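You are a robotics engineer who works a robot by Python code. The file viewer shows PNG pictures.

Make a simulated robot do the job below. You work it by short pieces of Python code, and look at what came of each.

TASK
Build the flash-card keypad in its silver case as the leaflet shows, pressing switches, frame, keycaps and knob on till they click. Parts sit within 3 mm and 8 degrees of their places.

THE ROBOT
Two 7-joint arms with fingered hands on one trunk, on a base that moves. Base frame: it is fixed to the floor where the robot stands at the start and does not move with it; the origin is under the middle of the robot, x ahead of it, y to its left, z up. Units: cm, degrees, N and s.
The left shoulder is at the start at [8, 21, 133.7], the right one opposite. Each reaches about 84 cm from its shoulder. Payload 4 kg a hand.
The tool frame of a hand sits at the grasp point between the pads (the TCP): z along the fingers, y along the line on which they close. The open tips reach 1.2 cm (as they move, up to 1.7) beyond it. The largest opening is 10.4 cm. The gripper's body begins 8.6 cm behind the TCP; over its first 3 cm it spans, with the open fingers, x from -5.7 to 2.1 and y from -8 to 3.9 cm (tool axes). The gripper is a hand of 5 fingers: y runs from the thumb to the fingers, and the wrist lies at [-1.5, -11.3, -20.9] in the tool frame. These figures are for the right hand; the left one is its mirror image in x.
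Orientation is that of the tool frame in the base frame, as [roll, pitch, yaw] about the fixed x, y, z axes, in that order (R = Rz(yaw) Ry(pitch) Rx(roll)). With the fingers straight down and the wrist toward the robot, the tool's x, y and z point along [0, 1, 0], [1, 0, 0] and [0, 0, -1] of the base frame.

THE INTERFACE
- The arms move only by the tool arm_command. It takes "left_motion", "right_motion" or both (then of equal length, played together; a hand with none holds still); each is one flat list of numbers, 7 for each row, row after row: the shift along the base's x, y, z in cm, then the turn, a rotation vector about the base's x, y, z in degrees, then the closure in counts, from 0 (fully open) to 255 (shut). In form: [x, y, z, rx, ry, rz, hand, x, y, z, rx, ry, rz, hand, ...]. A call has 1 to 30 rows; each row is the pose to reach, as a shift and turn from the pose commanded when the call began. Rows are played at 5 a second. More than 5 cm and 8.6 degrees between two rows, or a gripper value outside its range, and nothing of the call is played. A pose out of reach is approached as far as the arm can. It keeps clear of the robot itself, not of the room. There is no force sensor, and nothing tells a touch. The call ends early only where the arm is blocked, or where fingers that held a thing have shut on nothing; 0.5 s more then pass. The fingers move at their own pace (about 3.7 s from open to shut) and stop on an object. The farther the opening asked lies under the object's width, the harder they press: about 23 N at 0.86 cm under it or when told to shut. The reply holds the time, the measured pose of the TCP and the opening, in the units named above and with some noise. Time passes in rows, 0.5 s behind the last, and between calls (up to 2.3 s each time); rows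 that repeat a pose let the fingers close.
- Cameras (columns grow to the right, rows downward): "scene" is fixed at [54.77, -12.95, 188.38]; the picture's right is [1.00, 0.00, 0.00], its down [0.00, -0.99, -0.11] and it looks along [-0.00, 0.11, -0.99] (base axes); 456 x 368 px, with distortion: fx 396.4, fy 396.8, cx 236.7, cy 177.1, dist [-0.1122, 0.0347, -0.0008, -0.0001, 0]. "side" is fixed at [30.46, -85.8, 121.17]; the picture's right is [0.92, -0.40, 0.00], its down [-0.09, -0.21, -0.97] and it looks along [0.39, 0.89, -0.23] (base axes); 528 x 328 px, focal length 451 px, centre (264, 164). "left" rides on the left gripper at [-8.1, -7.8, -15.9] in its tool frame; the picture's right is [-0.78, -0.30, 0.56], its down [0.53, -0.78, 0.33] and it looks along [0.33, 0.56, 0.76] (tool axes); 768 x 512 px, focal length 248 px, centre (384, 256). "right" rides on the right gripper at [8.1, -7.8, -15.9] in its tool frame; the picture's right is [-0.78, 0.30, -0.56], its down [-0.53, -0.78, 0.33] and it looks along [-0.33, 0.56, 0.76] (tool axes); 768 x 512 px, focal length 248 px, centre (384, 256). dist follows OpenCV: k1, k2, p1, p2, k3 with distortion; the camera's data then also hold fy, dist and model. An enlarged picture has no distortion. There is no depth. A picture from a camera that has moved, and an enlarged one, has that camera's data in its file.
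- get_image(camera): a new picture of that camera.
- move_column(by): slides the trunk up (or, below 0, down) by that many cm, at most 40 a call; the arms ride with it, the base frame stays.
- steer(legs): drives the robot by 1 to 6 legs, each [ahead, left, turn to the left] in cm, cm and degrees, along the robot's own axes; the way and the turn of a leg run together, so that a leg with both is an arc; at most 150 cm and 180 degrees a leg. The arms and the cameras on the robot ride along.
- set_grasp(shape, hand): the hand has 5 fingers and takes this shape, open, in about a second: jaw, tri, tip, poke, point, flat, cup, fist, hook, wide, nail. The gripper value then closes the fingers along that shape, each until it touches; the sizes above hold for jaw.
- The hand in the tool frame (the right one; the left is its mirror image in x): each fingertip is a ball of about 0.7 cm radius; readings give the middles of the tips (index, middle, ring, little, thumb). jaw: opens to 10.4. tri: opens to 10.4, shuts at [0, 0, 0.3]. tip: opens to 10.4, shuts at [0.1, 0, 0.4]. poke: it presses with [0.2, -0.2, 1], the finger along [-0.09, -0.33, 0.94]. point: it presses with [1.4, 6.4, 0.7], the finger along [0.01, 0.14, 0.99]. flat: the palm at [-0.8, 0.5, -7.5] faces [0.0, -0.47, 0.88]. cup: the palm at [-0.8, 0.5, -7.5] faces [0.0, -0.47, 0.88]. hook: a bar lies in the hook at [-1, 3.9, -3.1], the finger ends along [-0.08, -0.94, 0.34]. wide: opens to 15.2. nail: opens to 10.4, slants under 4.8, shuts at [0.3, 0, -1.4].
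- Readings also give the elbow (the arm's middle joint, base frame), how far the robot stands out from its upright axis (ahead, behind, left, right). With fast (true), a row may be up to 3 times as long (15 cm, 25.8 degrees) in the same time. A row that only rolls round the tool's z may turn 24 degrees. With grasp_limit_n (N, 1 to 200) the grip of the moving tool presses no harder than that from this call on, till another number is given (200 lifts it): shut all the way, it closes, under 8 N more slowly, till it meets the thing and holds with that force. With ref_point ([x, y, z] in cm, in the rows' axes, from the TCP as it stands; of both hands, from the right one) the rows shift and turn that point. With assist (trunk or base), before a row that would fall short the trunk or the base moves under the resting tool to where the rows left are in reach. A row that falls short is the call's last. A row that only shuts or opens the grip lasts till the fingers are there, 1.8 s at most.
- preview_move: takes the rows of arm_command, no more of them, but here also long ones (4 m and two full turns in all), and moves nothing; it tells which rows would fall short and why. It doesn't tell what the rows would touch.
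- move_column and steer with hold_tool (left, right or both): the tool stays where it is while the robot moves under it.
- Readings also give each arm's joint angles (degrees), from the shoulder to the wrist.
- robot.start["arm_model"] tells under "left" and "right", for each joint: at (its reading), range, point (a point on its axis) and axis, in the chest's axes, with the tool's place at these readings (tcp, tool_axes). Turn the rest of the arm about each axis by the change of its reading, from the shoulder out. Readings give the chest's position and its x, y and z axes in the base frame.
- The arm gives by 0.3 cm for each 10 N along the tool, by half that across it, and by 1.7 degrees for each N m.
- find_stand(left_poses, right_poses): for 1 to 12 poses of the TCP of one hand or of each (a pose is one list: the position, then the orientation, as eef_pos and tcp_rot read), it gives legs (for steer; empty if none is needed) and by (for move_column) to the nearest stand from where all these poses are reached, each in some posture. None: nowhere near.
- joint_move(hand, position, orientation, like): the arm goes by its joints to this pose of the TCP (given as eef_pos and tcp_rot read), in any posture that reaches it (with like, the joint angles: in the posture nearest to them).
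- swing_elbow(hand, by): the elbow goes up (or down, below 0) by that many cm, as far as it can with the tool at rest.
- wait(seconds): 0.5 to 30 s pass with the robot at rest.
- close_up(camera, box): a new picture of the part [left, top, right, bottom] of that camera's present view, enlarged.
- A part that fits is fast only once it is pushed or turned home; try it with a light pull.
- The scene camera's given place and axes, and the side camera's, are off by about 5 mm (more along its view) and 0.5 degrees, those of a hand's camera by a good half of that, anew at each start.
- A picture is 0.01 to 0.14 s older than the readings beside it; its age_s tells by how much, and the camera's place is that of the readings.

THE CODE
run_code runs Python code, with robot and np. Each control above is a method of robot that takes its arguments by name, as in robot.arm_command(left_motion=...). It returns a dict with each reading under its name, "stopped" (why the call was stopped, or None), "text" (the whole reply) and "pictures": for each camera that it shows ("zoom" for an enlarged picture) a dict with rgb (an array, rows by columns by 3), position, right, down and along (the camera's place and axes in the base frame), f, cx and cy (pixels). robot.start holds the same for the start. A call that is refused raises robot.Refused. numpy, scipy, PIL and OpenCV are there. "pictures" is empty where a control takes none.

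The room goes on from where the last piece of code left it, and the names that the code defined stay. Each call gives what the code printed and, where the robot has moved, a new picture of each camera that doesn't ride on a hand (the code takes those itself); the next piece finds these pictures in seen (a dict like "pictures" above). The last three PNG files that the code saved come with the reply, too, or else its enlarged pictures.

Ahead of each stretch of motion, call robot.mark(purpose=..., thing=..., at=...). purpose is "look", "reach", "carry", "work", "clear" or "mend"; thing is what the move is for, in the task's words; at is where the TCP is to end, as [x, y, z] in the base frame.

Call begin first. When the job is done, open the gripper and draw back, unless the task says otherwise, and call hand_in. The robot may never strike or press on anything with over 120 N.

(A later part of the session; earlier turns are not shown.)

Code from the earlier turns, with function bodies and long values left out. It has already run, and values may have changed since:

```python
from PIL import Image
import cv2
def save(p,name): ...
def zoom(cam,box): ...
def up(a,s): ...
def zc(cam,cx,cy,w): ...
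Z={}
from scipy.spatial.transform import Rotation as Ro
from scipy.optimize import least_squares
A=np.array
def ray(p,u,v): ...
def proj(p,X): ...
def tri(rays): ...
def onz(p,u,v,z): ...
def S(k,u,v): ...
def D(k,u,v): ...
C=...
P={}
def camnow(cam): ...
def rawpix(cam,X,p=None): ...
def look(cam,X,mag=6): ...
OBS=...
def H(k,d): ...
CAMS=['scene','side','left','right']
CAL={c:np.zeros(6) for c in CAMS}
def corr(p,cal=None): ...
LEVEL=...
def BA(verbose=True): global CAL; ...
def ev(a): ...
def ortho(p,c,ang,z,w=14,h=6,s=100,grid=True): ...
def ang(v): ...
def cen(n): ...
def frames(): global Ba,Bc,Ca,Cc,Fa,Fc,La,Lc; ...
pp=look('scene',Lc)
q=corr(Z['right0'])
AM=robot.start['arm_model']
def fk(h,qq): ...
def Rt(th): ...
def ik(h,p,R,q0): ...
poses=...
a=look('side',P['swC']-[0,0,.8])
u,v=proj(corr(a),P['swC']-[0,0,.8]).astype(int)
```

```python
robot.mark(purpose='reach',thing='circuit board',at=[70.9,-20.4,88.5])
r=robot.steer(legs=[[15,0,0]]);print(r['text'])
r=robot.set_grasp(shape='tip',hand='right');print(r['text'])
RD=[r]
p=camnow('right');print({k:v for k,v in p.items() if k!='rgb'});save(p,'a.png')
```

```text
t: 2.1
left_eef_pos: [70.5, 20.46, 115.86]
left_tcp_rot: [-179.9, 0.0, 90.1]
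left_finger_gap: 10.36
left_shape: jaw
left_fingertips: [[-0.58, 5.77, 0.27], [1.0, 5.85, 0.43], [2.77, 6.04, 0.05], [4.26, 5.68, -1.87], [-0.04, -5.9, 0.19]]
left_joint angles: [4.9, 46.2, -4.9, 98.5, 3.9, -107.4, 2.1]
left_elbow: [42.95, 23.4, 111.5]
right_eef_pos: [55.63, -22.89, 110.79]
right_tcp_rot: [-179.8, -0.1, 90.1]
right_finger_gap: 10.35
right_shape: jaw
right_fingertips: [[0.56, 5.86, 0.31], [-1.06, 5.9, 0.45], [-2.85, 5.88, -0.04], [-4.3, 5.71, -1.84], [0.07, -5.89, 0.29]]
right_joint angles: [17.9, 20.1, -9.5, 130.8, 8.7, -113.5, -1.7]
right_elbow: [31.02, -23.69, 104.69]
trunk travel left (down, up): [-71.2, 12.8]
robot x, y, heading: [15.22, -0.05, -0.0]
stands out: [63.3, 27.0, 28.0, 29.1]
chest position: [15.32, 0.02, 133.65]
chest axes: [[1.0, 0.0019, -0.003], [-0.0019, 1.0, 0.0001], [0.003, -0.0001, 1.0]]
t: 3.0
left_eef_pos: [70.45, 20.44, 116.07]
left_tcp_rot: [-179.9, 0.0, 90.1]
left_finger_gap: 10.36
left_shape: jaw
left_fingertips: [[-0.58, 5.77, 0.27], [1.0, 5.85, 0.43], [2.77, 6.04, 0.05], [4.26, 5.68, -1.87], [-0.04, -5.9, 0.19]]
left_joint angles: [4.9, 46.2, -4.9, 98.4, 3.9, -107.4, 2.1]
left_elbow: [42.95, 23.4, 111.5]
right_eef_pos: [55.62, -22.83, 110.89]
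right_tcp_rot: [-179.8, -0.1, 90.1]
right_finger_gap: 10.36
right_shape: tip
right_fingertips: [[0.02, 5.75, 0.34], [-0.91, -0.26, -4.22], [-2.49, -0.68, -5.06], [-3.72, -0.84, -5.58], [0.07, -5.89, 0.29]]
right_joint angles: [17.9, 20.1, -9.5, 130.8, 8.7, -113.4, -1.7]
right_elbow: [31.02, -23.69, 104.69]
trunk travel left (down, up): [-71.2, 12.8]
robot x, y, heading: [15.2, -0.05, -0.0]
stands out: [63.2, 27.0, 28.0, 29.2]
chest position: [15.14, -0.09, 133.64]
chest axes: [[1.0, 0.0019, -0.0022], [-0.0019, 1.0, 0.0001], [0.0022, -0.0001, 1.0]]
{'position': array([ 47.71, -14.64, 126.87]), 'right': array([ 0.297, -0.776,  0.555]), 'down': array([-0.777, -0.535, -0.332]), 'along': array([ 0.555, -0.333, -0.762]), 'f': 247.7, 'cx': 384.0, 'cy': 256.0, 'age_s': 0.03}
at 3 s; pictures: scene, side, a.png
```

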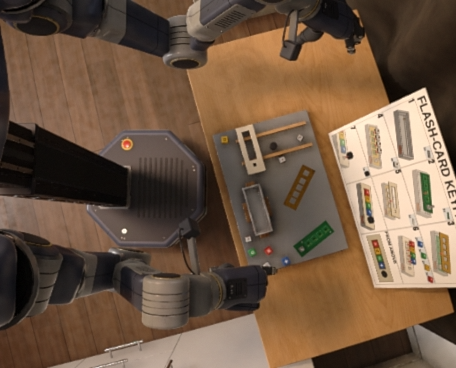

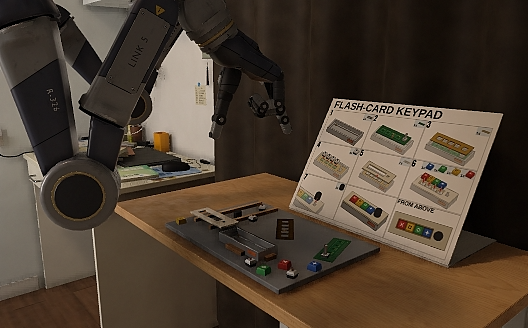

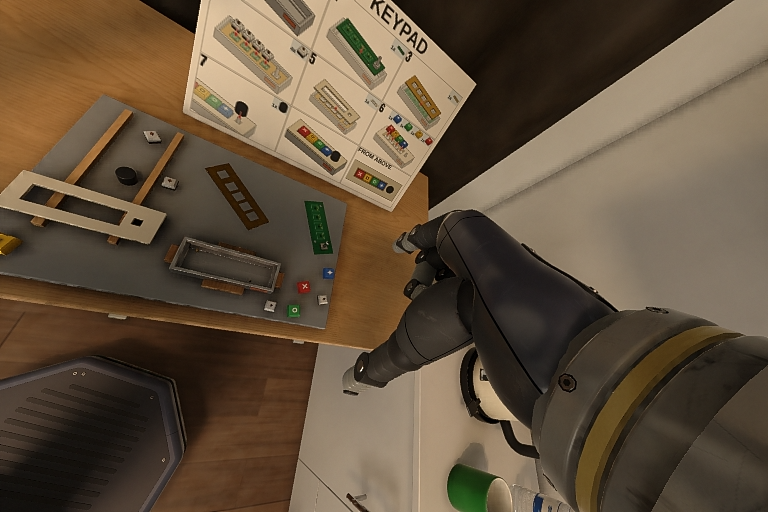

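```python
def camR(p):
    R=np.stack([p['right'],p['down'],p['along']],1);U,_,Vt=np.linalg.svd(R);return U@Vt
R0=A(robot.start['chest axes']).T@A(AM['right']['tool_axes']).T
R0=Ro.from_matrix(R0).as_matrix()
RTC=R0.T@camR(Z['right0']);TTC=A([8.1,-7.8,-15.9]);print(RTC.T)
def tcp(p=None):
    p=p or camnow('right');R=camR(p)@RTC.T;return A(p['position'])-R@TTC,R
def rpy(R):
    e=Ro.from_matrix(R).as_euler('xyz',degrees=True);return A([(e[0])%360-180,e[1],(e[2]-90+180)%360-180])
t0,Rr=tcp();print(t0,rpy(Rr))
CMD={'p':t0.copy(),'R':Rr.copy(),'g':0.}
def g2c(gap): return float(np.clip(255*(1-gap/10.4),0,255))
def plan(wps,vmax=4.0,wmax=7.5,n=None,gspan=(0,1)):
    # wps: list of (pos, R or theta, closure); one flowing path with rounded corners and eased ends
    ps=[CMD['p']];Rs=[Ro.from_matrix(CMD['R'])];gs=[CMD['g']]
    for p,R,g in wps:
        ps.append(ps[-1] if p is None else A(p,float));Rs.append(Rs[-1] if R is None else Ro.from_matrix(Rt(R) if np.isscalar(R) else R));gs.append(gs[-1] if g is None else g)
    L=[max(np.linalg.norm(ps[i+1]-ps[i])/vmax,np.degrees((Rs[i+1]*Rs[i].inv()).magnitude())/wmax,1e-3) for i in range(len(wps))]
    s=np.r_[0,np.cumsum(L)]
    if n is None: n=int(np.ceil(s[-1]))+2
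    w=np.ones(n)
    if n>=4: w[0]=w[-1]=.3;w[1]=w[-2]=.75
    tt=np.cumsum(w)/w.sum()*s[-1];out=[]
    for t in tt:
        i=min(np.searchsorted(s,t,side='right')-1,len(L)-1);a=min((t-s[i])/L[i],1)
        out.append((ps[i]*(1-a)+ps[i+1]*a,(Ro.from_rotvec((Rs[i+1]*Rs[i].inv()).as_rotvec()*a)*Rs[i]).as_matrix(),gs[i]*(1-a)+gs[i+1]*a))
    return out
def rows(path):
    return [float(x) for p,R,g in path for x in list(p-CMD['p'])+list(Ro.from_matrix(R@CMD['R'].T).as_rotvec(degrees=True))+[g]]
LOG=[]
def play(path,**kw):
    global last
    assert len(path)<=30,len(path)
    r=robot.arm_command(right_motion=rows(path),**kw);last=r
    CMD.update(p=path[-1][0].copy(),R=path[-1][1].copy(),g=path[-1][2])
    t,R=tcp();LOG.append((dict(CMD),t,R,{k:v for k,v in r.items() if k!='pictures'}))
    print('t',r['t'],'stop',r['stopped'],'cmd',CMD['p'],rpy(CMD['R']),'| err',t-CMD['p'],rpy(R)-rpy(CMD['R']),'| read',r['right_eef_pos'],'gap',r['right_finger_gap'],'tips',r['right_fingertips'][0],r['right_fingertips'][4])
    if r['stopped']: print(r['text'])
    return r
def go(*wps,**kw):
    pk={k:kw.pop(k) for k in ('vmax','wmax','n') if k in kw}
    return play(plan(list(wps),**pk),**kw)
path=plan([([70.85,-20.4,96],38,g2c(2.6)),([70.85,-20.4,91.0],38,g2c(2.6))],n=14)
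print(robot.preview_move(right_motion=rows(path))['text'])
r=play(path);print(r['text'],r['pictures'].keys())
Z['r5']=look('right',[71.5,-20,88.5],4);Z['r6']=look('right',Bc,4);Z['d8']=look('side',[70.9,-20.4,90])
Image.fromarray(np.hstack([Z['r5']['rgb'],Z['r6']['rgb']])).save('a.png');Image.fromarray(up(Z['d8']['rgb'],2)).save('b.png');save(camnow('right'),'c.png')
```

```text
[[-0.777  0.297 -0.555]
 [-0.534 -0.778  0.331]
 [-0.333  0.554  0.763]]
[ 55.543 -22.732 110.982] [-0.073  0.017  0.093]
every row is in reach
right fingertips at the last pose, as now bent (base frame): [[75.4, -16.9, 90.6], [71.1, -21.4, 95.2], [71.8, -22.9, 95.9], [72.4, -23.9, 96.5], [66.2, -24.1, 90.7]]
t 6.9 stop None cmd [ 70.85 -20.4   91.  ] [ 0.  0. 38.] | err [ 0.093 -0.015  0.055] [-0.065 -0.024 -0.005] | read [70.89, -20.52, 90.96] gap 2.48 tips [0.06, 1.94, 0.38] [0.0, -2.1, 0.28]
t: 6.9
left_eef_pos: [70.49, 20.44, 116.05]
left_tcp_rot: [-179.9, 0.0, 90.1]
left_finger_gap: 10.36
left_shape: jaw
left_fingertips: [[-0.58, 5.77, 0.27], [1.0, 5.85, 0.43], [2.77, 6.04, 0.05], [4.26, 5.68, -1.87], [-0.04, -5.9, 0.19]]
left_joint angles: [4.9, 46.2, -4.9, 98.5, 3.9, -107.4, 2.1]
left_elbow: [43.09, 22.97, 111.25]
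right_eef_pos: [70.89, -20.52, 90.96]
right_tcp_rot: [-179.9, 0.0, 127.9]
right_finger_gap: 2.48
right_shape: tip
right_fingertips: [[0.06, 1.94, 0.38], [-0.87, -0.42, -4.67], [-2.55, -0.71, -5.51], [-3.68, -0.8, -6.18], [0.0, -2.1, 0.28]]
right_joint angles: [18.3, 25.6, -10.8, 73.2, 31.6, -72.6, -48.0]
right_elbow: [33.22, -24.73, 106.17]
right joints allow a turn about the tool's z of: [170.0, -80.0]
trunk travel left (down, up): [-71.2, 12.8]
robot x, y, heading: [15.21, -0.05, -0.0]
stands out: [63.3, 27.0, 28.0, 34.1]
chest position: [15.25, -0.01, 133.6]
chest axes: [[1.0, 0.0019, -0.0028], [-0.0019, 1.0, 0.0001], [0.0028, -0.0001, 1.0]] dict_keys([])
at 7 s; pictures: scene, side, a.png, b.png, c.png
```

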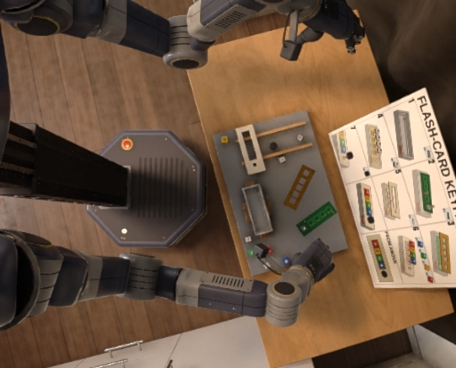

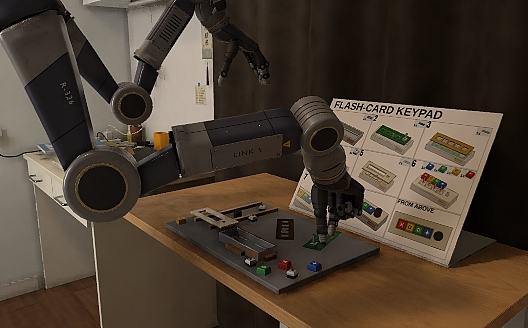

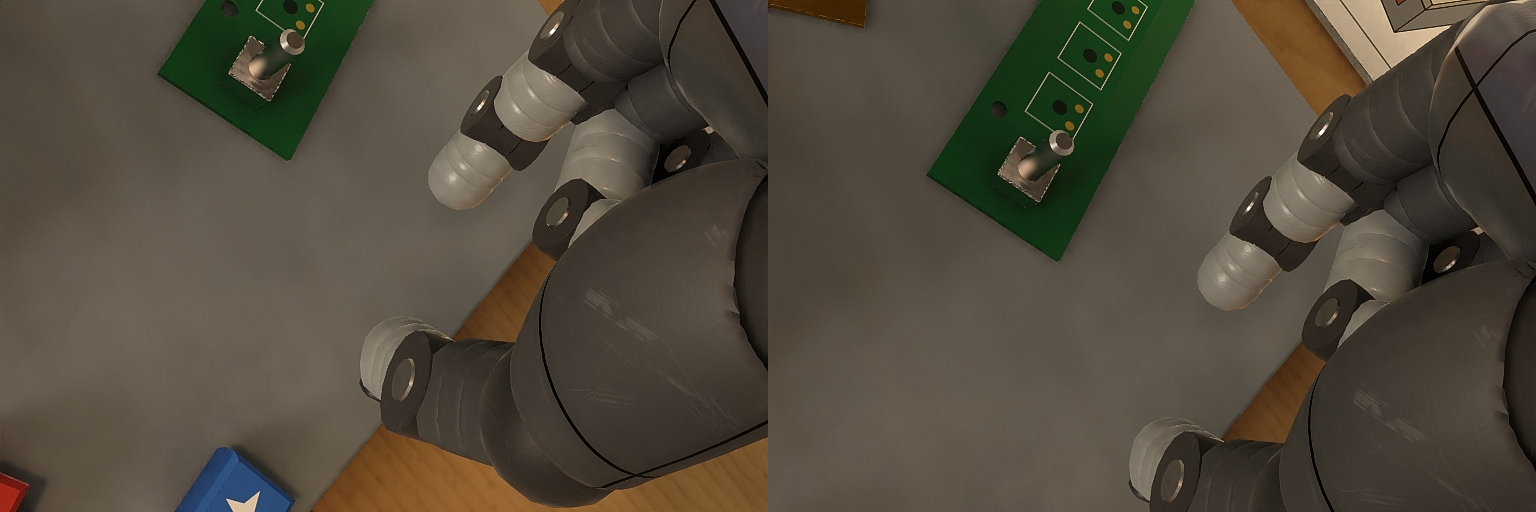

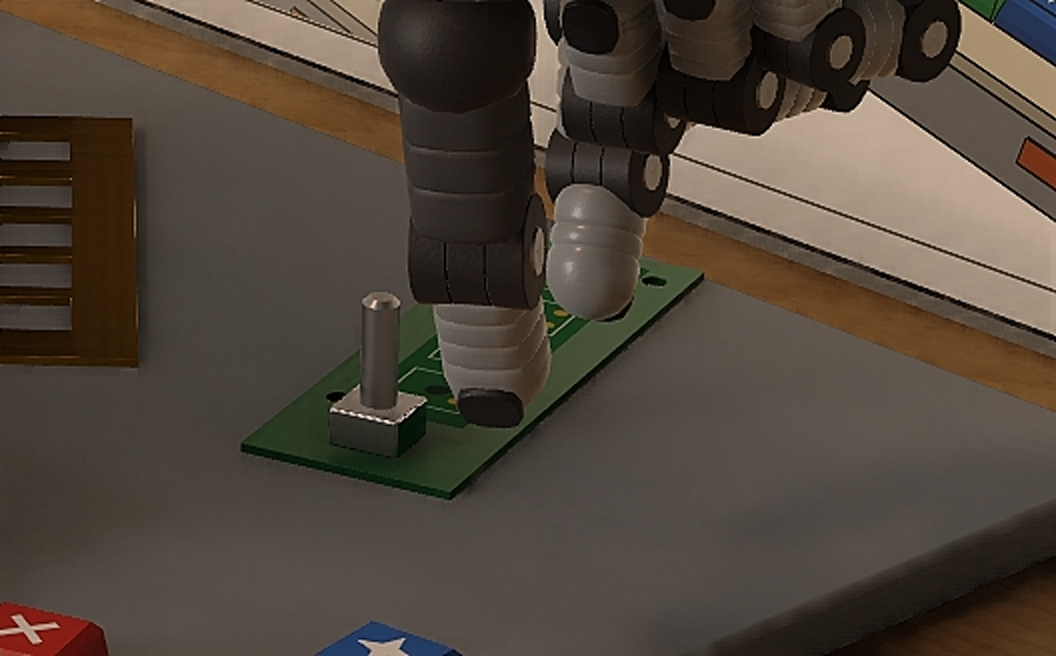

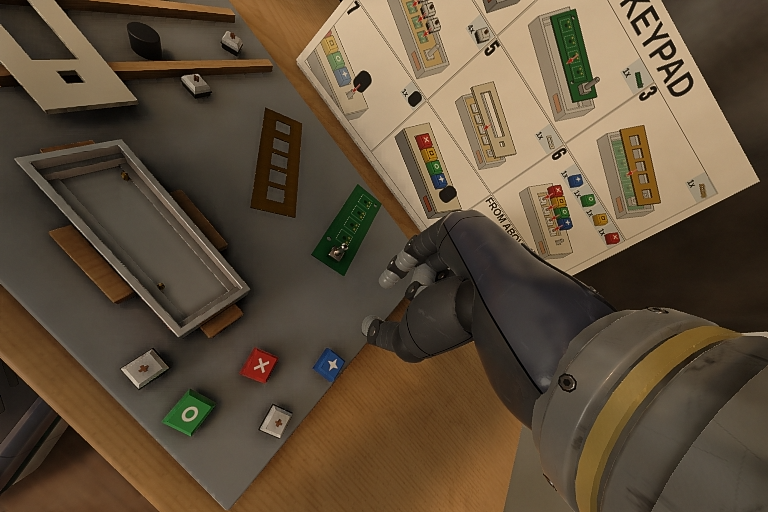

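```python
def overlay(p,pts,s=1,col=(0,255,255),lines=None):
    im=up(p['rgb'],s).copy() if s!=1 else p['rgb'].copy();q=corr(p)
    for X in pts:
        u,v=proj(q,X)*s
        if abs(u)<1e4 and abs(v)<1e4: cv2.drawMarker(im,(int(round(u-.5)),int(round(v-.5))),col,cv2.MARKER_CROSS,9,1)
    for a,b in lines or []:
        a=proj(q,a)*s-.5;b=proj(q,b)*s-.5;cv2.line(im,tuple((a*16).astype(int)),tuple((b*16).astype(int)),col,1,cv2.LINE_AA,4)
    return im
Z['s8']=look('scene',[75,-12.5,86.2]);Z['d9']=look('side',[74,-13,87]);Z['r7']=look('right',[74,-13,86.2],4.5)
w=look('scene',[66,-7,86],2.1)
Image.fromarray(overlay(w,P.values(),3)).save('a.png')
Image.fromarray(np.hstack([up(Z['s8']['rgb'],2)[:656],up(Z['d9']['rgb'],2)])).save('b.png');Image.fromarray(up(Z['r7']['rgb'],2)).save('c.png')
```

```text
at 7 s; pictures: a.png, b.png, c.png
```

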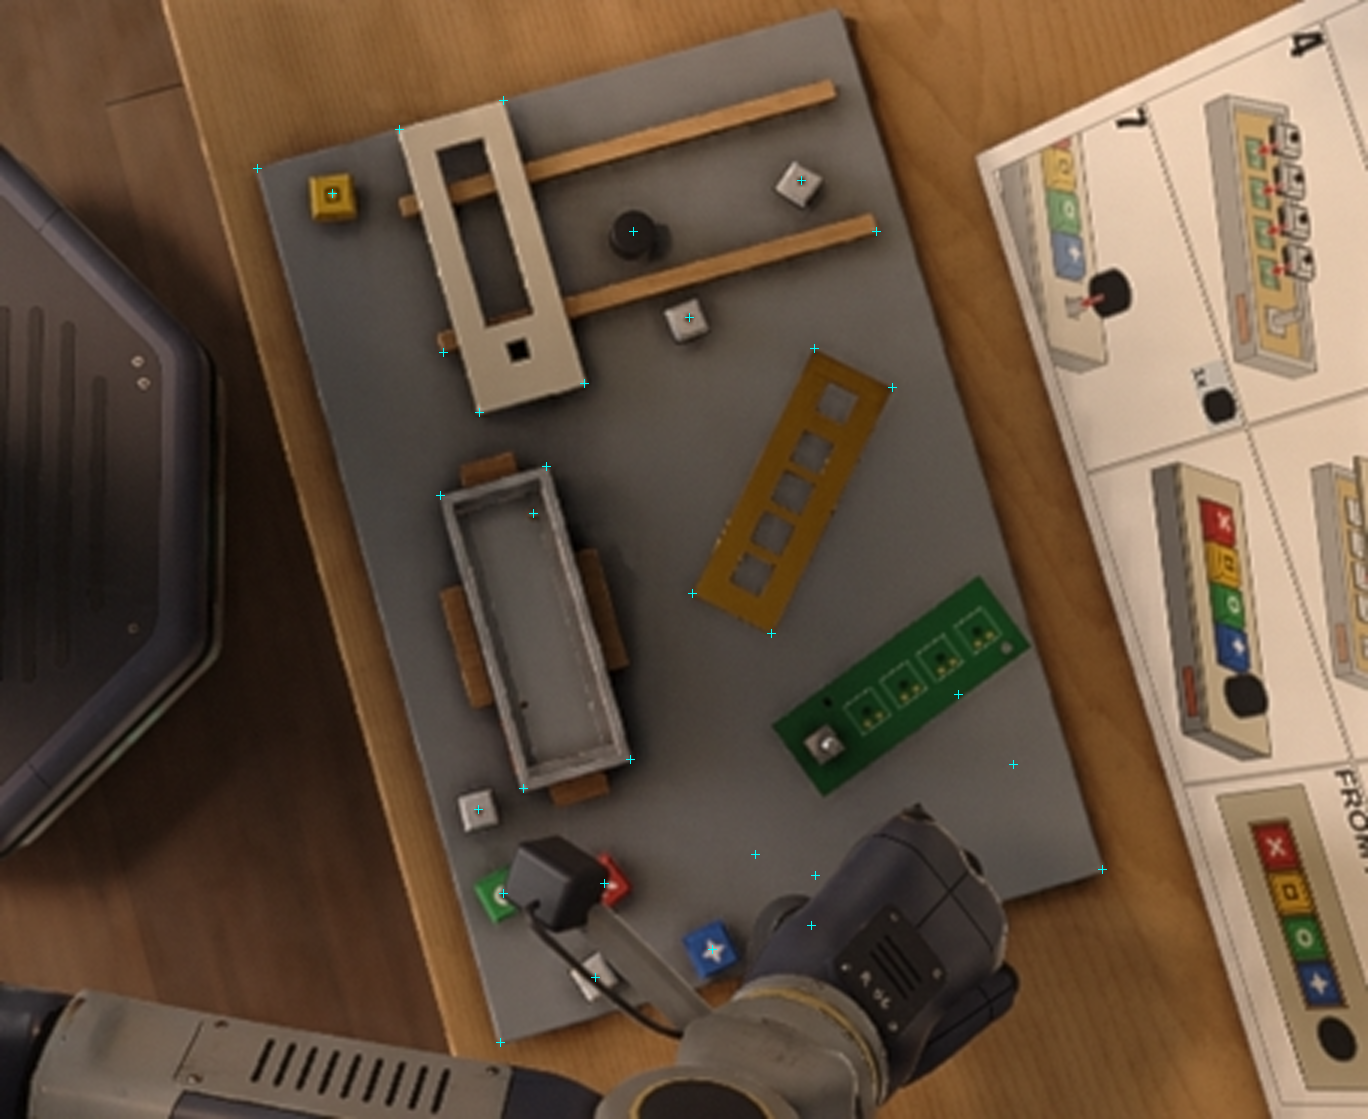

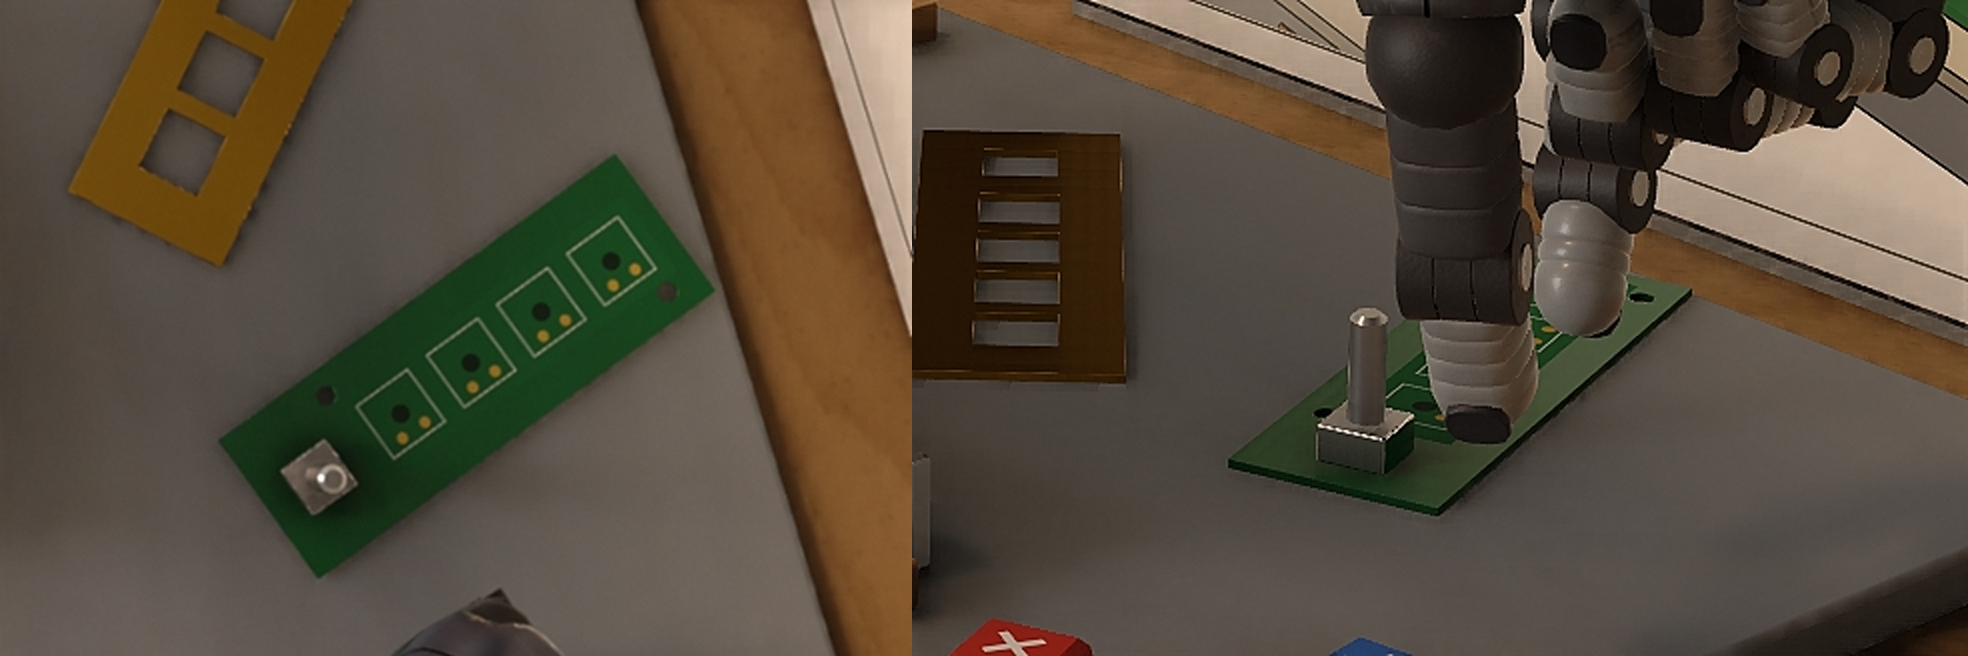

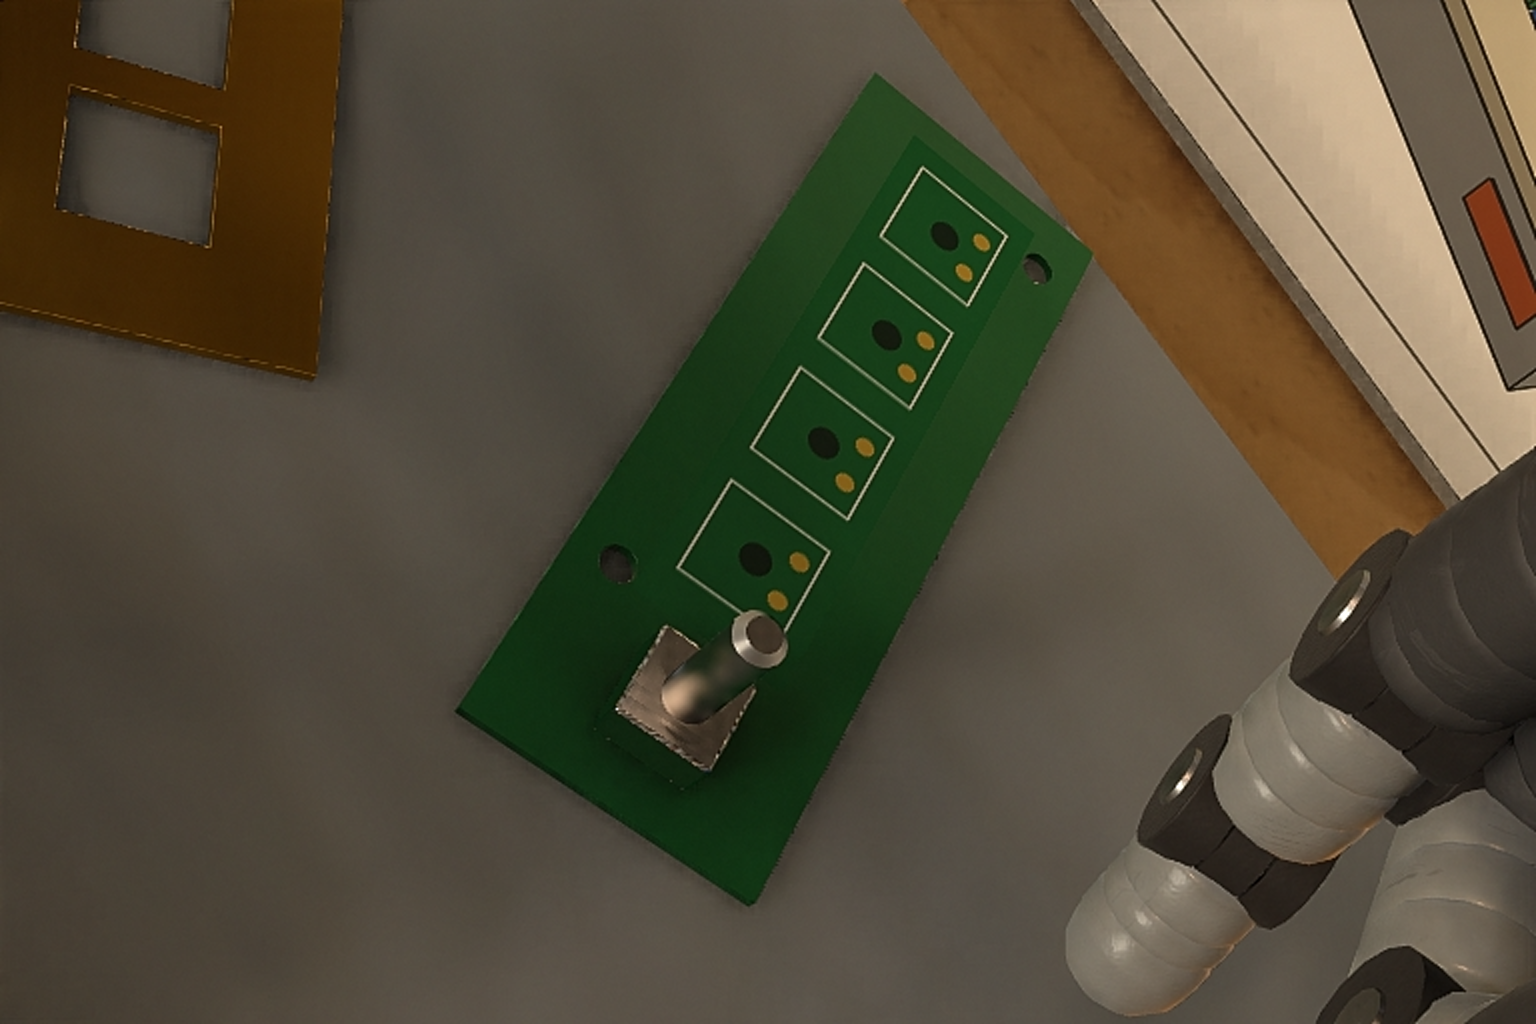

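```python
def montage(cam,names,tag,half=60,s=2,cols=6):
    p0=camnow(cam);tiles=[];M={}
    for i,n in enumerate(names):
        p=look(cam,P[n]);k=tag+n;Z[k]=p;u,v=np.round(proj(corr(p),P[n])).astype(int)
        big=cv2.copyMakeBorder(p['rgb'],400,400,400,400,cv2.BORDER_CONSTANT)
        t=up(big[v+400-half:v+400+half,u+400-half:u+400+half],s).copy();t=np.clip(255*(t/255.)**.75,0,255).astype(np.uint8)
        cv2.drawMarker(t,(half*s,half*s),(0,255,255),cv2.MARKER_CROSS,7,1);cv2.putText(t,n,(3,14),0,.5,(255,255,0),1);tiles.append(t)
        M[n]=(k,u-half,v-half,half*2*s,s)
    while len(tiles)%cols: tiles.append(tiles[0]*0)
    return np.vstack([np.hstack(tiles[i:i+cols]) for i in range(0,len(tiles),cols)]),M
def addM(M,d):
    for n,(u,v) in d.items():
        k,u0,v0,w,s=M[n];OBS.append((n,k,u0+(u%w)/s,v0+(v%w)/s))
def addO(k,d,s=2,off=(0,0)):
    for n,(u,v) in d.items(): OBS.append((n,k,(u-off[0])/s,(v-off[1])/s))
def trin(n): return tri([ray(corr(Z[k]),u,v) for m,k,u,v in OBS if m==n])[0]
addO('s8',dict(pd1=(219,441),pd2=(615,154),pd3=(714,290),pd4=(318,578),shaft2=(331,479)))
addO('d9',dict(pd1=(1229,461),pd3=(1692,290),pd4=(1439,510),shaft2=(1370,313),ix1=(1580,292)),off=(912,0))
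addO('r7',dict(pd1=(459,707),pd2=(876,72),pd3=(1094,254),pd4=(754,901),shaft2=(764,634),ix1=(1141,941),pl3=(317,373)))
for n in ['pd1','pd2','pd3','pd4','shaft2','ix1']: P[n]=trin(n);print(n,P[n])
LEVEL[3]+=['pd1','pd2','pd3','pd4'];LEVEL.append(['shaft','shaft2'])
t,R=tcp();print('tip by reading',t+R@A(last['right_fingertips'][0]))
im,M=montage('right',['ca1','ca2','ca3','ca4','pin','fr3','fr4','pl1','pl2','pl4','red','grn','blu','swA','swB','swC','swD','knob'],'h1');Image.fromarray(im).save('a.png')
```

```text
pd1 [ 69.518 -14.372  86.231]
pd2 [78.158 -8.107 86.421]
pd3 [ 80.362 -11.038  86.232]
pd4 [ 71.665 -17.306  86.208]
shaft2 [ 71.553 -15.132  88.719]
ix1 [ 72.874 -19.302  90.385]
tip by reading [ 72.435 -19.174  90.678]
at 7 s; pictures: a.png
```

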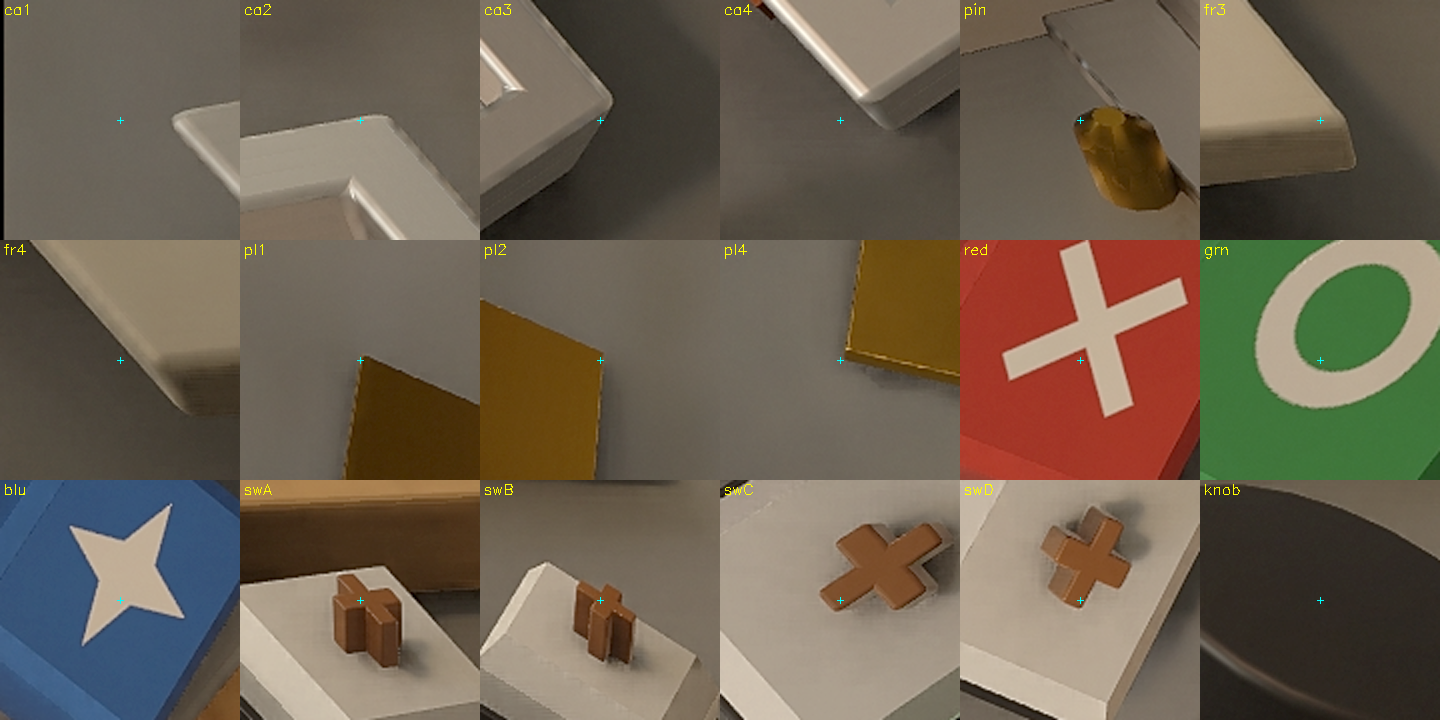

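```python
addM(M,dict(ca1=(171,115),ca2=(386,115),ca3=(613,99),ca4=(867,101),pin=(1108,116),fr3=(1346,121),fr4=(157,367),pl1=(363,354),pl2=(604,353),pl4=(846,349),red=(1095,328),grn=(1353,319),blu=(127,573),swA=(367,599),swB=(606,602),swC=(885,566),swD=(1092,557)))
for k in Z:
    if k.startswith('h1'): Z[k]['sig']=3.
BA()
def ball(im,p,X,s,r=.7,col=(0,255,255)):
    q=corr(p);d=A(X)-q['position'];d/=np.linalg.norm(d);e1=np.cross(d,[0,0,1.]);e1/=np.linalg.norm(e1);e2=np.cross(d,e1)
    for a in np.linspace(0,2*np.pi,25):
        u,v=proj(q,X+r*(np.cos(a)*e1+np.sin(a)*e2))*s;cv2.circle(im,(int(u),int(v)),1,col,-1)
def tips():
    t,R=tcp();return [t+R@A(last['right_fingertips'][i]) for i in (0,4)]
def view(cam,X,half=(130,130),s=3,pts=(),balls=(),lines=None,mag=6,key=None,gam=.8):
    p=look(cam,X,mag);q=corr(p);u,v=np.round(proj(q,X)).astype(int);Hh,W=p['rgb'].shape[:2]
    u0=int(np.clip(u-half[0],0,max(0,W-2*half[0])));v0=int(np.clip(v-half[1],0,max(0,Hh-2*half[1])))
    p['rgb']=np.clip(255*(p['rgb'][v0:v0+2*half[1],u0:u0+2*half[0]]/255.)**gam,0,255).astype(np.uint8);p['cx']-=u0;p['cy']-=v0
    if key: Z[key]=p
    im=overlay(p,pts,s,lines=lines)
    for b in balls: ball(im,p,b,s)
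    return im
def hs(*ims):
    h=max(i.shape[0] for i in ims);return np.hstack([cv2.copyMakeBorder(i,0,h-i.shape[0],0,0,cv2.BORDER_CONSTANT) for i in ims])
def out(im,n='a.png'): Image.fromarray(im).save(n)
T=tips();m=(T[0]+T[1])/2
Rl=Ro.from_euler('xyz',last['left_tcp_rot'],degrees=True).as_matrix();pl=camnow('left');tl=A(pl['position'])-Rl@A([-8.1,-7.8,-15.9]);TL=[tl+Rl@A(x) for x in last['left_fingertips']];print(tl)
out(hs(view('side',m,(80,90),4,balls=T,key='d10'),view('right',m,(200,256),1.5,balls=T,key='r8')))
out(hs(view('side',TL[4],(60,60),4,balls=TL,key='d11'),view('side',TL[0],(60,60),4,balls=TL[:1],key='d12')),'b.png')
```

```text
rms 0.38554081926492717
{'scene': array([-0.294, -0.027, -0.335, -0.16 , -0.149, -0.238]), 'side': array([ 0.049, -0.15 ,  0.025,  0.013,  0.011, -0.087]), 'left': array([-0.177,  0.063,  0.419, -0.16 , -0.131,  0.251]), 'right': array([-0.076,  0.122, -0.071, -0.129,  0.115, -0.314])}
sd pt [0.12  0.129 0.227]
blu [ 66.898 -23.445  87.085]; ca1 [55.618 -5.02  87.789]; ca2 [60.009 -3.753 87.789]; ca3 [ 63.487 -15.741  87.789]; ca4 [ 59.102 -16.995  87.796]; fr1 [53.767 10.514 87.39 ]; fr2 [58.15  11.805 87.394]; fr3 [61.615 -0.213 87.391]; fr4 [57.224 -1.475 87.389]; grn [ 58.322 -21.276  87.081]; ix1 [ 72.783 -19.305  90.349]; knob [63.637  6.191 87.537]; mat1 [47.728  9.1   85.924]; mat3 [ 83.227 -20.14   85.932]; mat4 [ 58.296 -27.395  85.947]; pc1 [ 68.8   -19.652  86.125]; pc2 [ 77.29  -13.009  86.134]; pc3 [ 79.55  -15.873  86.137]; pc4 [ 71.083 -22.535  86.132]; pd1 [ 69.479 -14.29   86.131]; pd2 [78.236 -7.952 86.133]; pd3 [ 80.366 -10.929  86.131]; pd4 [ 71.629 -17.244  86.129]; pin [59.497 -5.668 87.042]; pl1 [71.418  1.516 86.163]; pl2 [74.712 -0.136 86.165]; pl3 [ 69.529 -10.52   86.163]; pl4 [66.219 -8.881 86.164]; rail1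 [73.997  6.458 86.788]; rail2 [55.695  1.125 86.806]; red [ 62.456 -20.825  87.083]; shaft [ 70.879 -20.31   88.588]; shaft2 [ 71.548 -15.042  88.594]; swA [65.97   2.57  87.532]; swB [70.713  8.462 87.533]; swC [ 57.303 -17.873  87.532]; swD [ 62.077 -24.551  87.53 ]; yel [50.965  7.804 87.086]; 
res ('ca4', 'd3', 314.85714285714283, 200.57142857142858) [-0.827  2.176]
[ 70.348  20.314 115.916]
at 7 s; pictures: a.png, b.png
```

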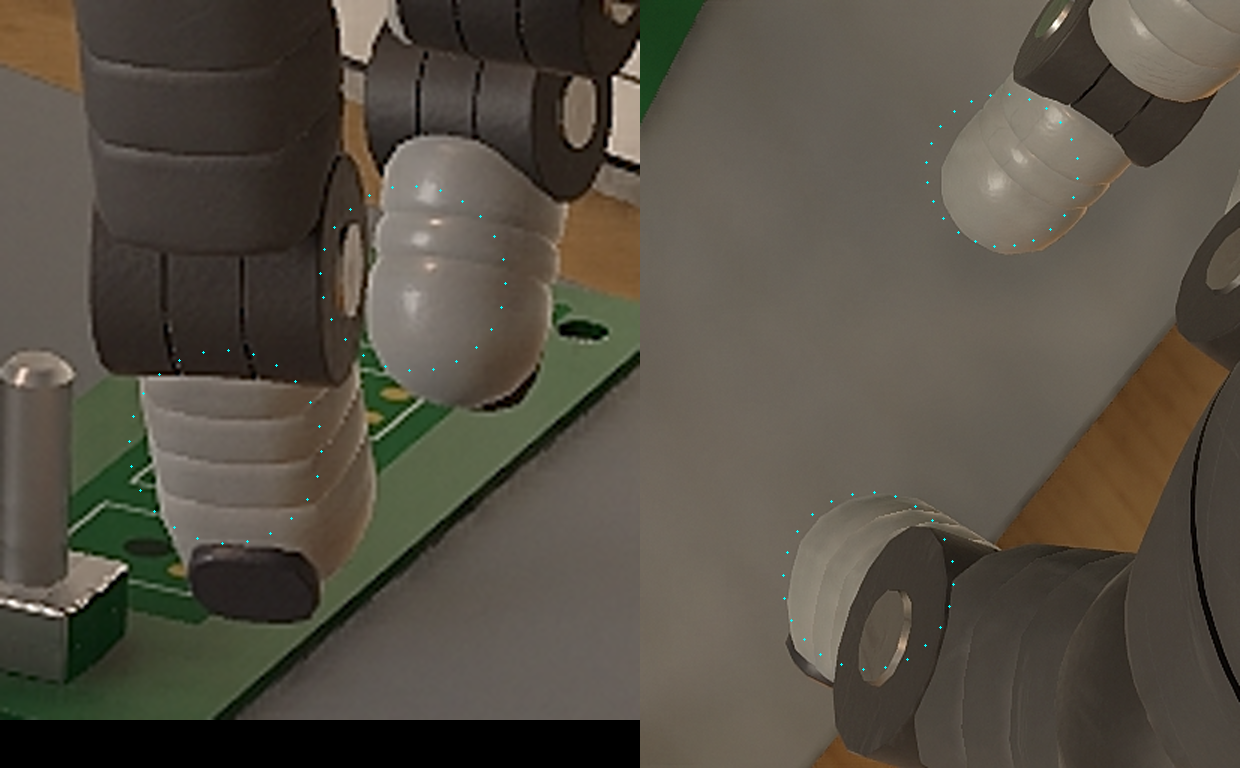

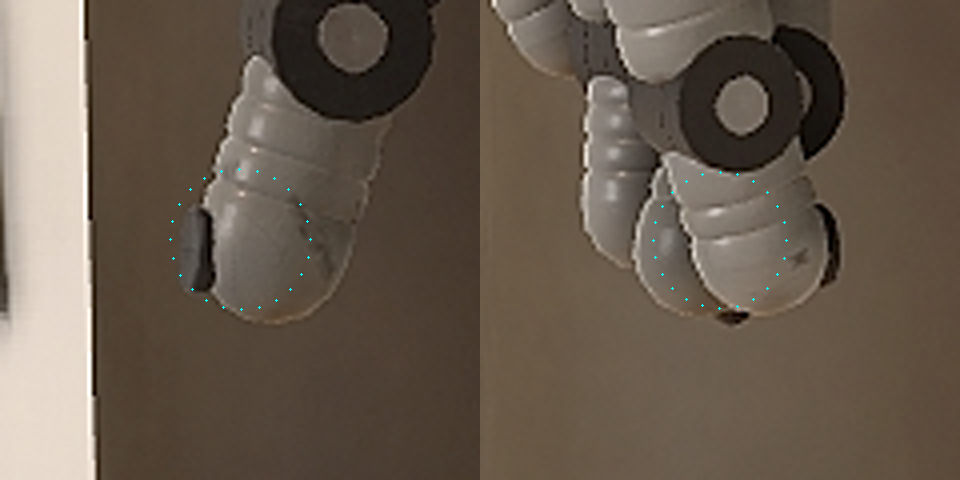

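```python
OBS[:]=[o for o in OBS if o[0]!='ix1']
addO('d10',dict(ix1=(460,315)),4);addO('r8',dict(ix1=(1016-640,178)),1.5)
addO('d11',dict(lth=(280,252)),4);addO('d12',dict(lix=(280,248)),4)
KNOWN={'ix1':(T[0],.04),'lth':(TL[4],.12),'lix':(TL[0],.12)};P['lth']=TL[4];P['lix']=TL[0]
def BA(verbose=True):
    global CAL
    names=sorted(set(o[0] for o in OBS));keys=sorted(set(o[1] for o in OBS))
    ni=A([names.index(o[0]) for o in OBS]);ci=A([CAMS.index(Z[o[1]]['cam']) for o in OBS])
    Rs=A([camR(Z[o[1]]) for o in OBS]);ts=A([Z[o[1]]['position'] for o in OBS]);fs=A([Z[o[1]]['f'] for o in OBS])
    uv=A([[o[2]-Z[o[1]]['cx'],o[3]-Z[o[1]]['cy']] for o in OBS]);sg=A([Z[o[1]].get('sig',1.0 if Z[o[1]]['cam'] in('scene','side') else 2.0) for o in OBS])
    def f(x):
        c=x[:24].reshape(4,6);Q=x[24:].reshape(-1,3);dR=Ro.from_rotvec(c[:,3:],degrees=True).as_matrix()
        d=np.einsum('nij,ni->nj',Rs,Q[ni]-ts)-c[ci,:3];d=np.einsum('nij,ni->nj',dR[ci],d)
        r=list(((fs[:,None]*d[:,:2]/d[:,2:]-uv)/sg[:,None]).ravel())
        r+=list((c/(A([.4,.4,1.,.4,.4,.4])*A([1,1,.55,.55])[:,None])).ravel())
        for L in LEVEL:
            z=A([Q[names.index(n),2] for n in L]);r+=list((z-z.mean())/.015)
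        for n,(X,s) in KNOWN.items(): r+=list((Q[names.index(n)]-X)/s)
        return A(r)
    x0=np.concatenate([CAL[c] for c in CAMS]+[P[n] for n in names])
    s=least_squares(f,x0,loss='soft_l1');CAL={c:s.x[6*i:6*i+6] for i,c in enumerate(CAMS)};P.update({n:s.x[24+3*i:27+3*i] for i,n in enumerate(names)})
    sd=np.sqrt(np.diag(np.linalg.inv(s.jac.T@s.jac)))
    print('rms',np.sqrt(np.mean(s.fun**2)));print(CAL);print('sd pt',sd[24:27],{n:P[n]-X for n,(X,_) in KNOWN.items()})
    if verbose:
        for n in names: print(n,P[n],end='; ')
    for i,o in enumerate(OBS):
        if np.abs(s.fun[2*i:2*i+2]).max()>2: print('\nres',o,s.fun[2*i:2*i+2])
BA();print();frames()
for n in ['fr','ca','pl','pd']:
    print(n,A([np.linalg.norm(P[n+str(i+1)]-P[n+str((i+1)%4+1)]) for i in range(4)]))
Bc=cen('pd');Ba=ang(P['pd1']+P['pd4']-P['pd3']-P['pd2']);print(Bc,Ba,Bc+4.15*ev(Ba))
```

```text
rms 0.44310095672561667
{'scene': array([-0.324, -0.141, -0.224, -0.149, -0.238, -0.062]), 'side': array([-0.444, -0.357,  0.342,  0.014,  0.157, -0.087]), 'left': array([-0.272,  0.147,  0.308, -0.074, -0.047,  0.389]), 'right': array([-0.22 , -0.091, -0.403, -0.393,  0.218, -0.295])}
sd pt [0.069 0.053 0.058] {'ix1': array([ 0.029, -0.004, -0.012]), 'lth': array([ 0.202, -0.034,  0.018]), 'lix': array([ 0.197, -0.045,  0.064])}
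blu [ 66.601 -23.298  87.37 ]; ca1 [55.419 -4.904 88.062]; ca2 [59.796 -3.658 88.062]; ca3 [ 63.228 -15.606  88.063]; ca4 [ 58.851 -16.842  88.07 ]; fr1 [53.617 10.581 87.655]; fr2 [57.987 11.851 87.658]; fr3 [61.407 -0.137 87.656]; fr4 [57.03  -1.379 87.654]; grn [ 58.059 -21.113  87.365]; ix1 [ 72.465 -19.178  90.666]; knob [63.435  6.239 87.805]; lix [ 76.316  19.699 115.7  ]; lth [ 64.65   20.229 115.754]; mat1 [47.598  9.19  86.186]; mat3 [ 82.86  -20.048  86.234]; mat4 [ 58.022 -27.208  86.236]; pc1 [ 68.501 -19.522  86.417]; pc2 [ 76.971 -12.929  86.426]; pc3 [ 79.213 -15.788  86.429]; pc4 [ 70.767 -22.401  86.425]; pd1 [ 69.194 -14.185  86.423]; pd2 [77.928 -7.902 86.425]; pd3 [ 80.039 -10.87   86.424]; pd4 [ 71.328 -17.133  86.421]; pin [59.281 -5.561 87.315]; pl1 [71.167  1.548 86.443]; pl2 [74.442 -0.107 86.445]; pl3 [ 69.257 -10.428  86.444]; pl4 [65.964 -8.785 86.445]; rail1 [73.749  6.469 87.069]; rail2 [55.511  1.215 87.075]; red [ 62.184 -20.674  87.366]; shaft [ 70.571 -20.182  88.869]; shaft2 [ 71.255 -14.935  88.876]; swA [65.75   2.613 87.805]; swB [70.487  8.461 87.806]; swC [ 57.055 -17.714  87.808]; swD [ 61.794 -24.39   87.808]; yel [50.815  7.888 87.367]; 
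res ('ca4', 'd3', 314.85714285714283, 200.57142857142858) [-1.033  2.125]

case [ 59.323 -10.252  88.064] -73.96723312768313 
pcb [ 73.863 -17.66   86.424] -142.02305393412342 
plate [70.207 -4.443 86.444] 63.30058835056134 
frame [57.51   5.229 87.656] -74.0731211305281
fr [ 4.55  12.466  4.55  12.438]
ca [ 4.551 12.431  4.548 12.421]
pl [ 3.669 11.55   3.679 11.569]
pd [10.76   3.642 10.729  3.639]
[ 74.622 -12.522  86.423] -144.27833411520166 [ 71.253 -14.945  86.423]
at 7 s; pictures: none, as the robot has not moved
```

```python
def err(): return tcp()[0]-CMD['p']
PC=A([0.04,-0.06,0.34])
def at(X,th,pc=None): 
    R=Rt(th) if np.isscalar(th) else th
    return A(X)-R@(PC if pc is None else A(pc))-err()
th=Ba+180;g=at(P['shaft2']-[0,0,.6],th)
robot.mark(purpose='reach',thing='circuit board',at=list(g))
go((g+[0,0,1.9],th,g2c(2.0)),(g,th,g2c(2.0)),vmax=1.5)
T=tips();m=(T[0]+T[1])/2;print(m,P['shaft2'])
out(hs(view('side',m,(80,90),4,balls=T,key='d13'),view('right',m,(200,256),1.5,balls=T,pts=[P['shaft2'],m],key='r9')))
```

```text
t 8.6 stop None cmd [ 71.234 -14.917  88.56 ] [ 0.     0.    35.722] | err [0.122 0.036 0.03 ] [ 0.025 -0.044  0.183] | read [71.34, -14.93, 88.51] gap 1.79 tips [-0.01, 1.69, 0.45] [0.01, -1.78, 0.33]
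[ 71.319 -14.907  88.2  ] [ 71.255 -14.935  88.876]
at 9 s; pictures: scene, side, a.png
```

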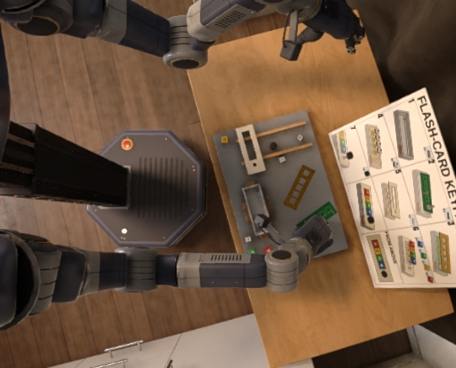

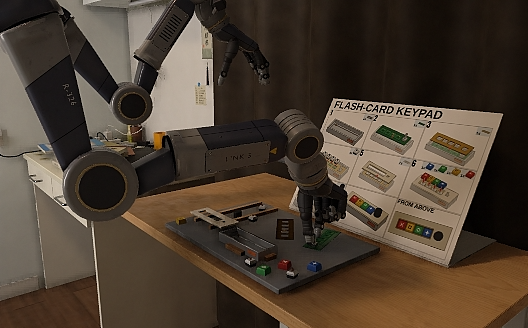

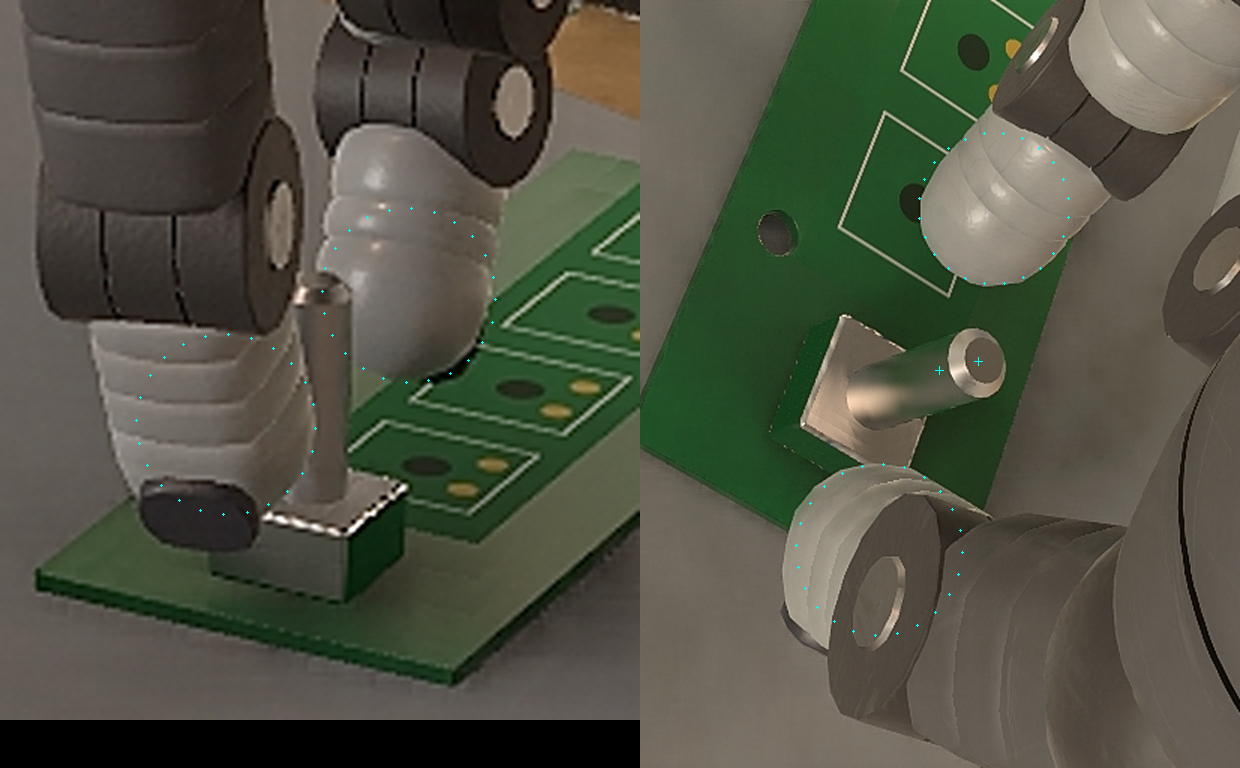

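```python
def grip(c,n=1,**kw): return play([(CMD['p'],CMD['R'],float(c))]*n,**kw)
grip(255,2,grasp_limit_n=15)
T=tips();m=(T[0]+T[1])/2
i1=hs(view('side',m,(80,90),3),view('right',m,(200,256),1))
robot.mark(purpose='carry',thing='circuit board',at=list(Cc+4.15*ev(Ca)+[0,0,1]))
go((CMD['p']+[0,0,2.8],None,None),vmax=.9)
out(i1);out(hs(view('side',Bc+[0,0,3],(200,150),2,key='d14'),view('right',Bc+[0,0,3],(250,256),1.5,mag=4,key='r10')),'b.png')
```

```text
t 9.9 stop None cmd [ 71.234 -14.917  88.56 ] [ 0.     0.    35.722] | err [0.11  0.026 0.046] [ 0.006 -0.023  0.19 ] | read [71.33, -14.93, 88.52] gap 0.0 tips [0.26, 0.38, 0.42] [-0.1, -0.89, 0.33]
t 11.6 stop None cmd [ 71.234 -14.917  91.36 ] [ 0.     0.    35.722] | err [0.036 0.022 0.103] [0.03  0.052 0.176] | read [71.13, -15.04, 91.44] gap 0.0 tips [0.3, 0.34, 0.4] [-0.22, -0.73, 0.22]
at 12 s; pictures: scene, side, a.png, b.png
```

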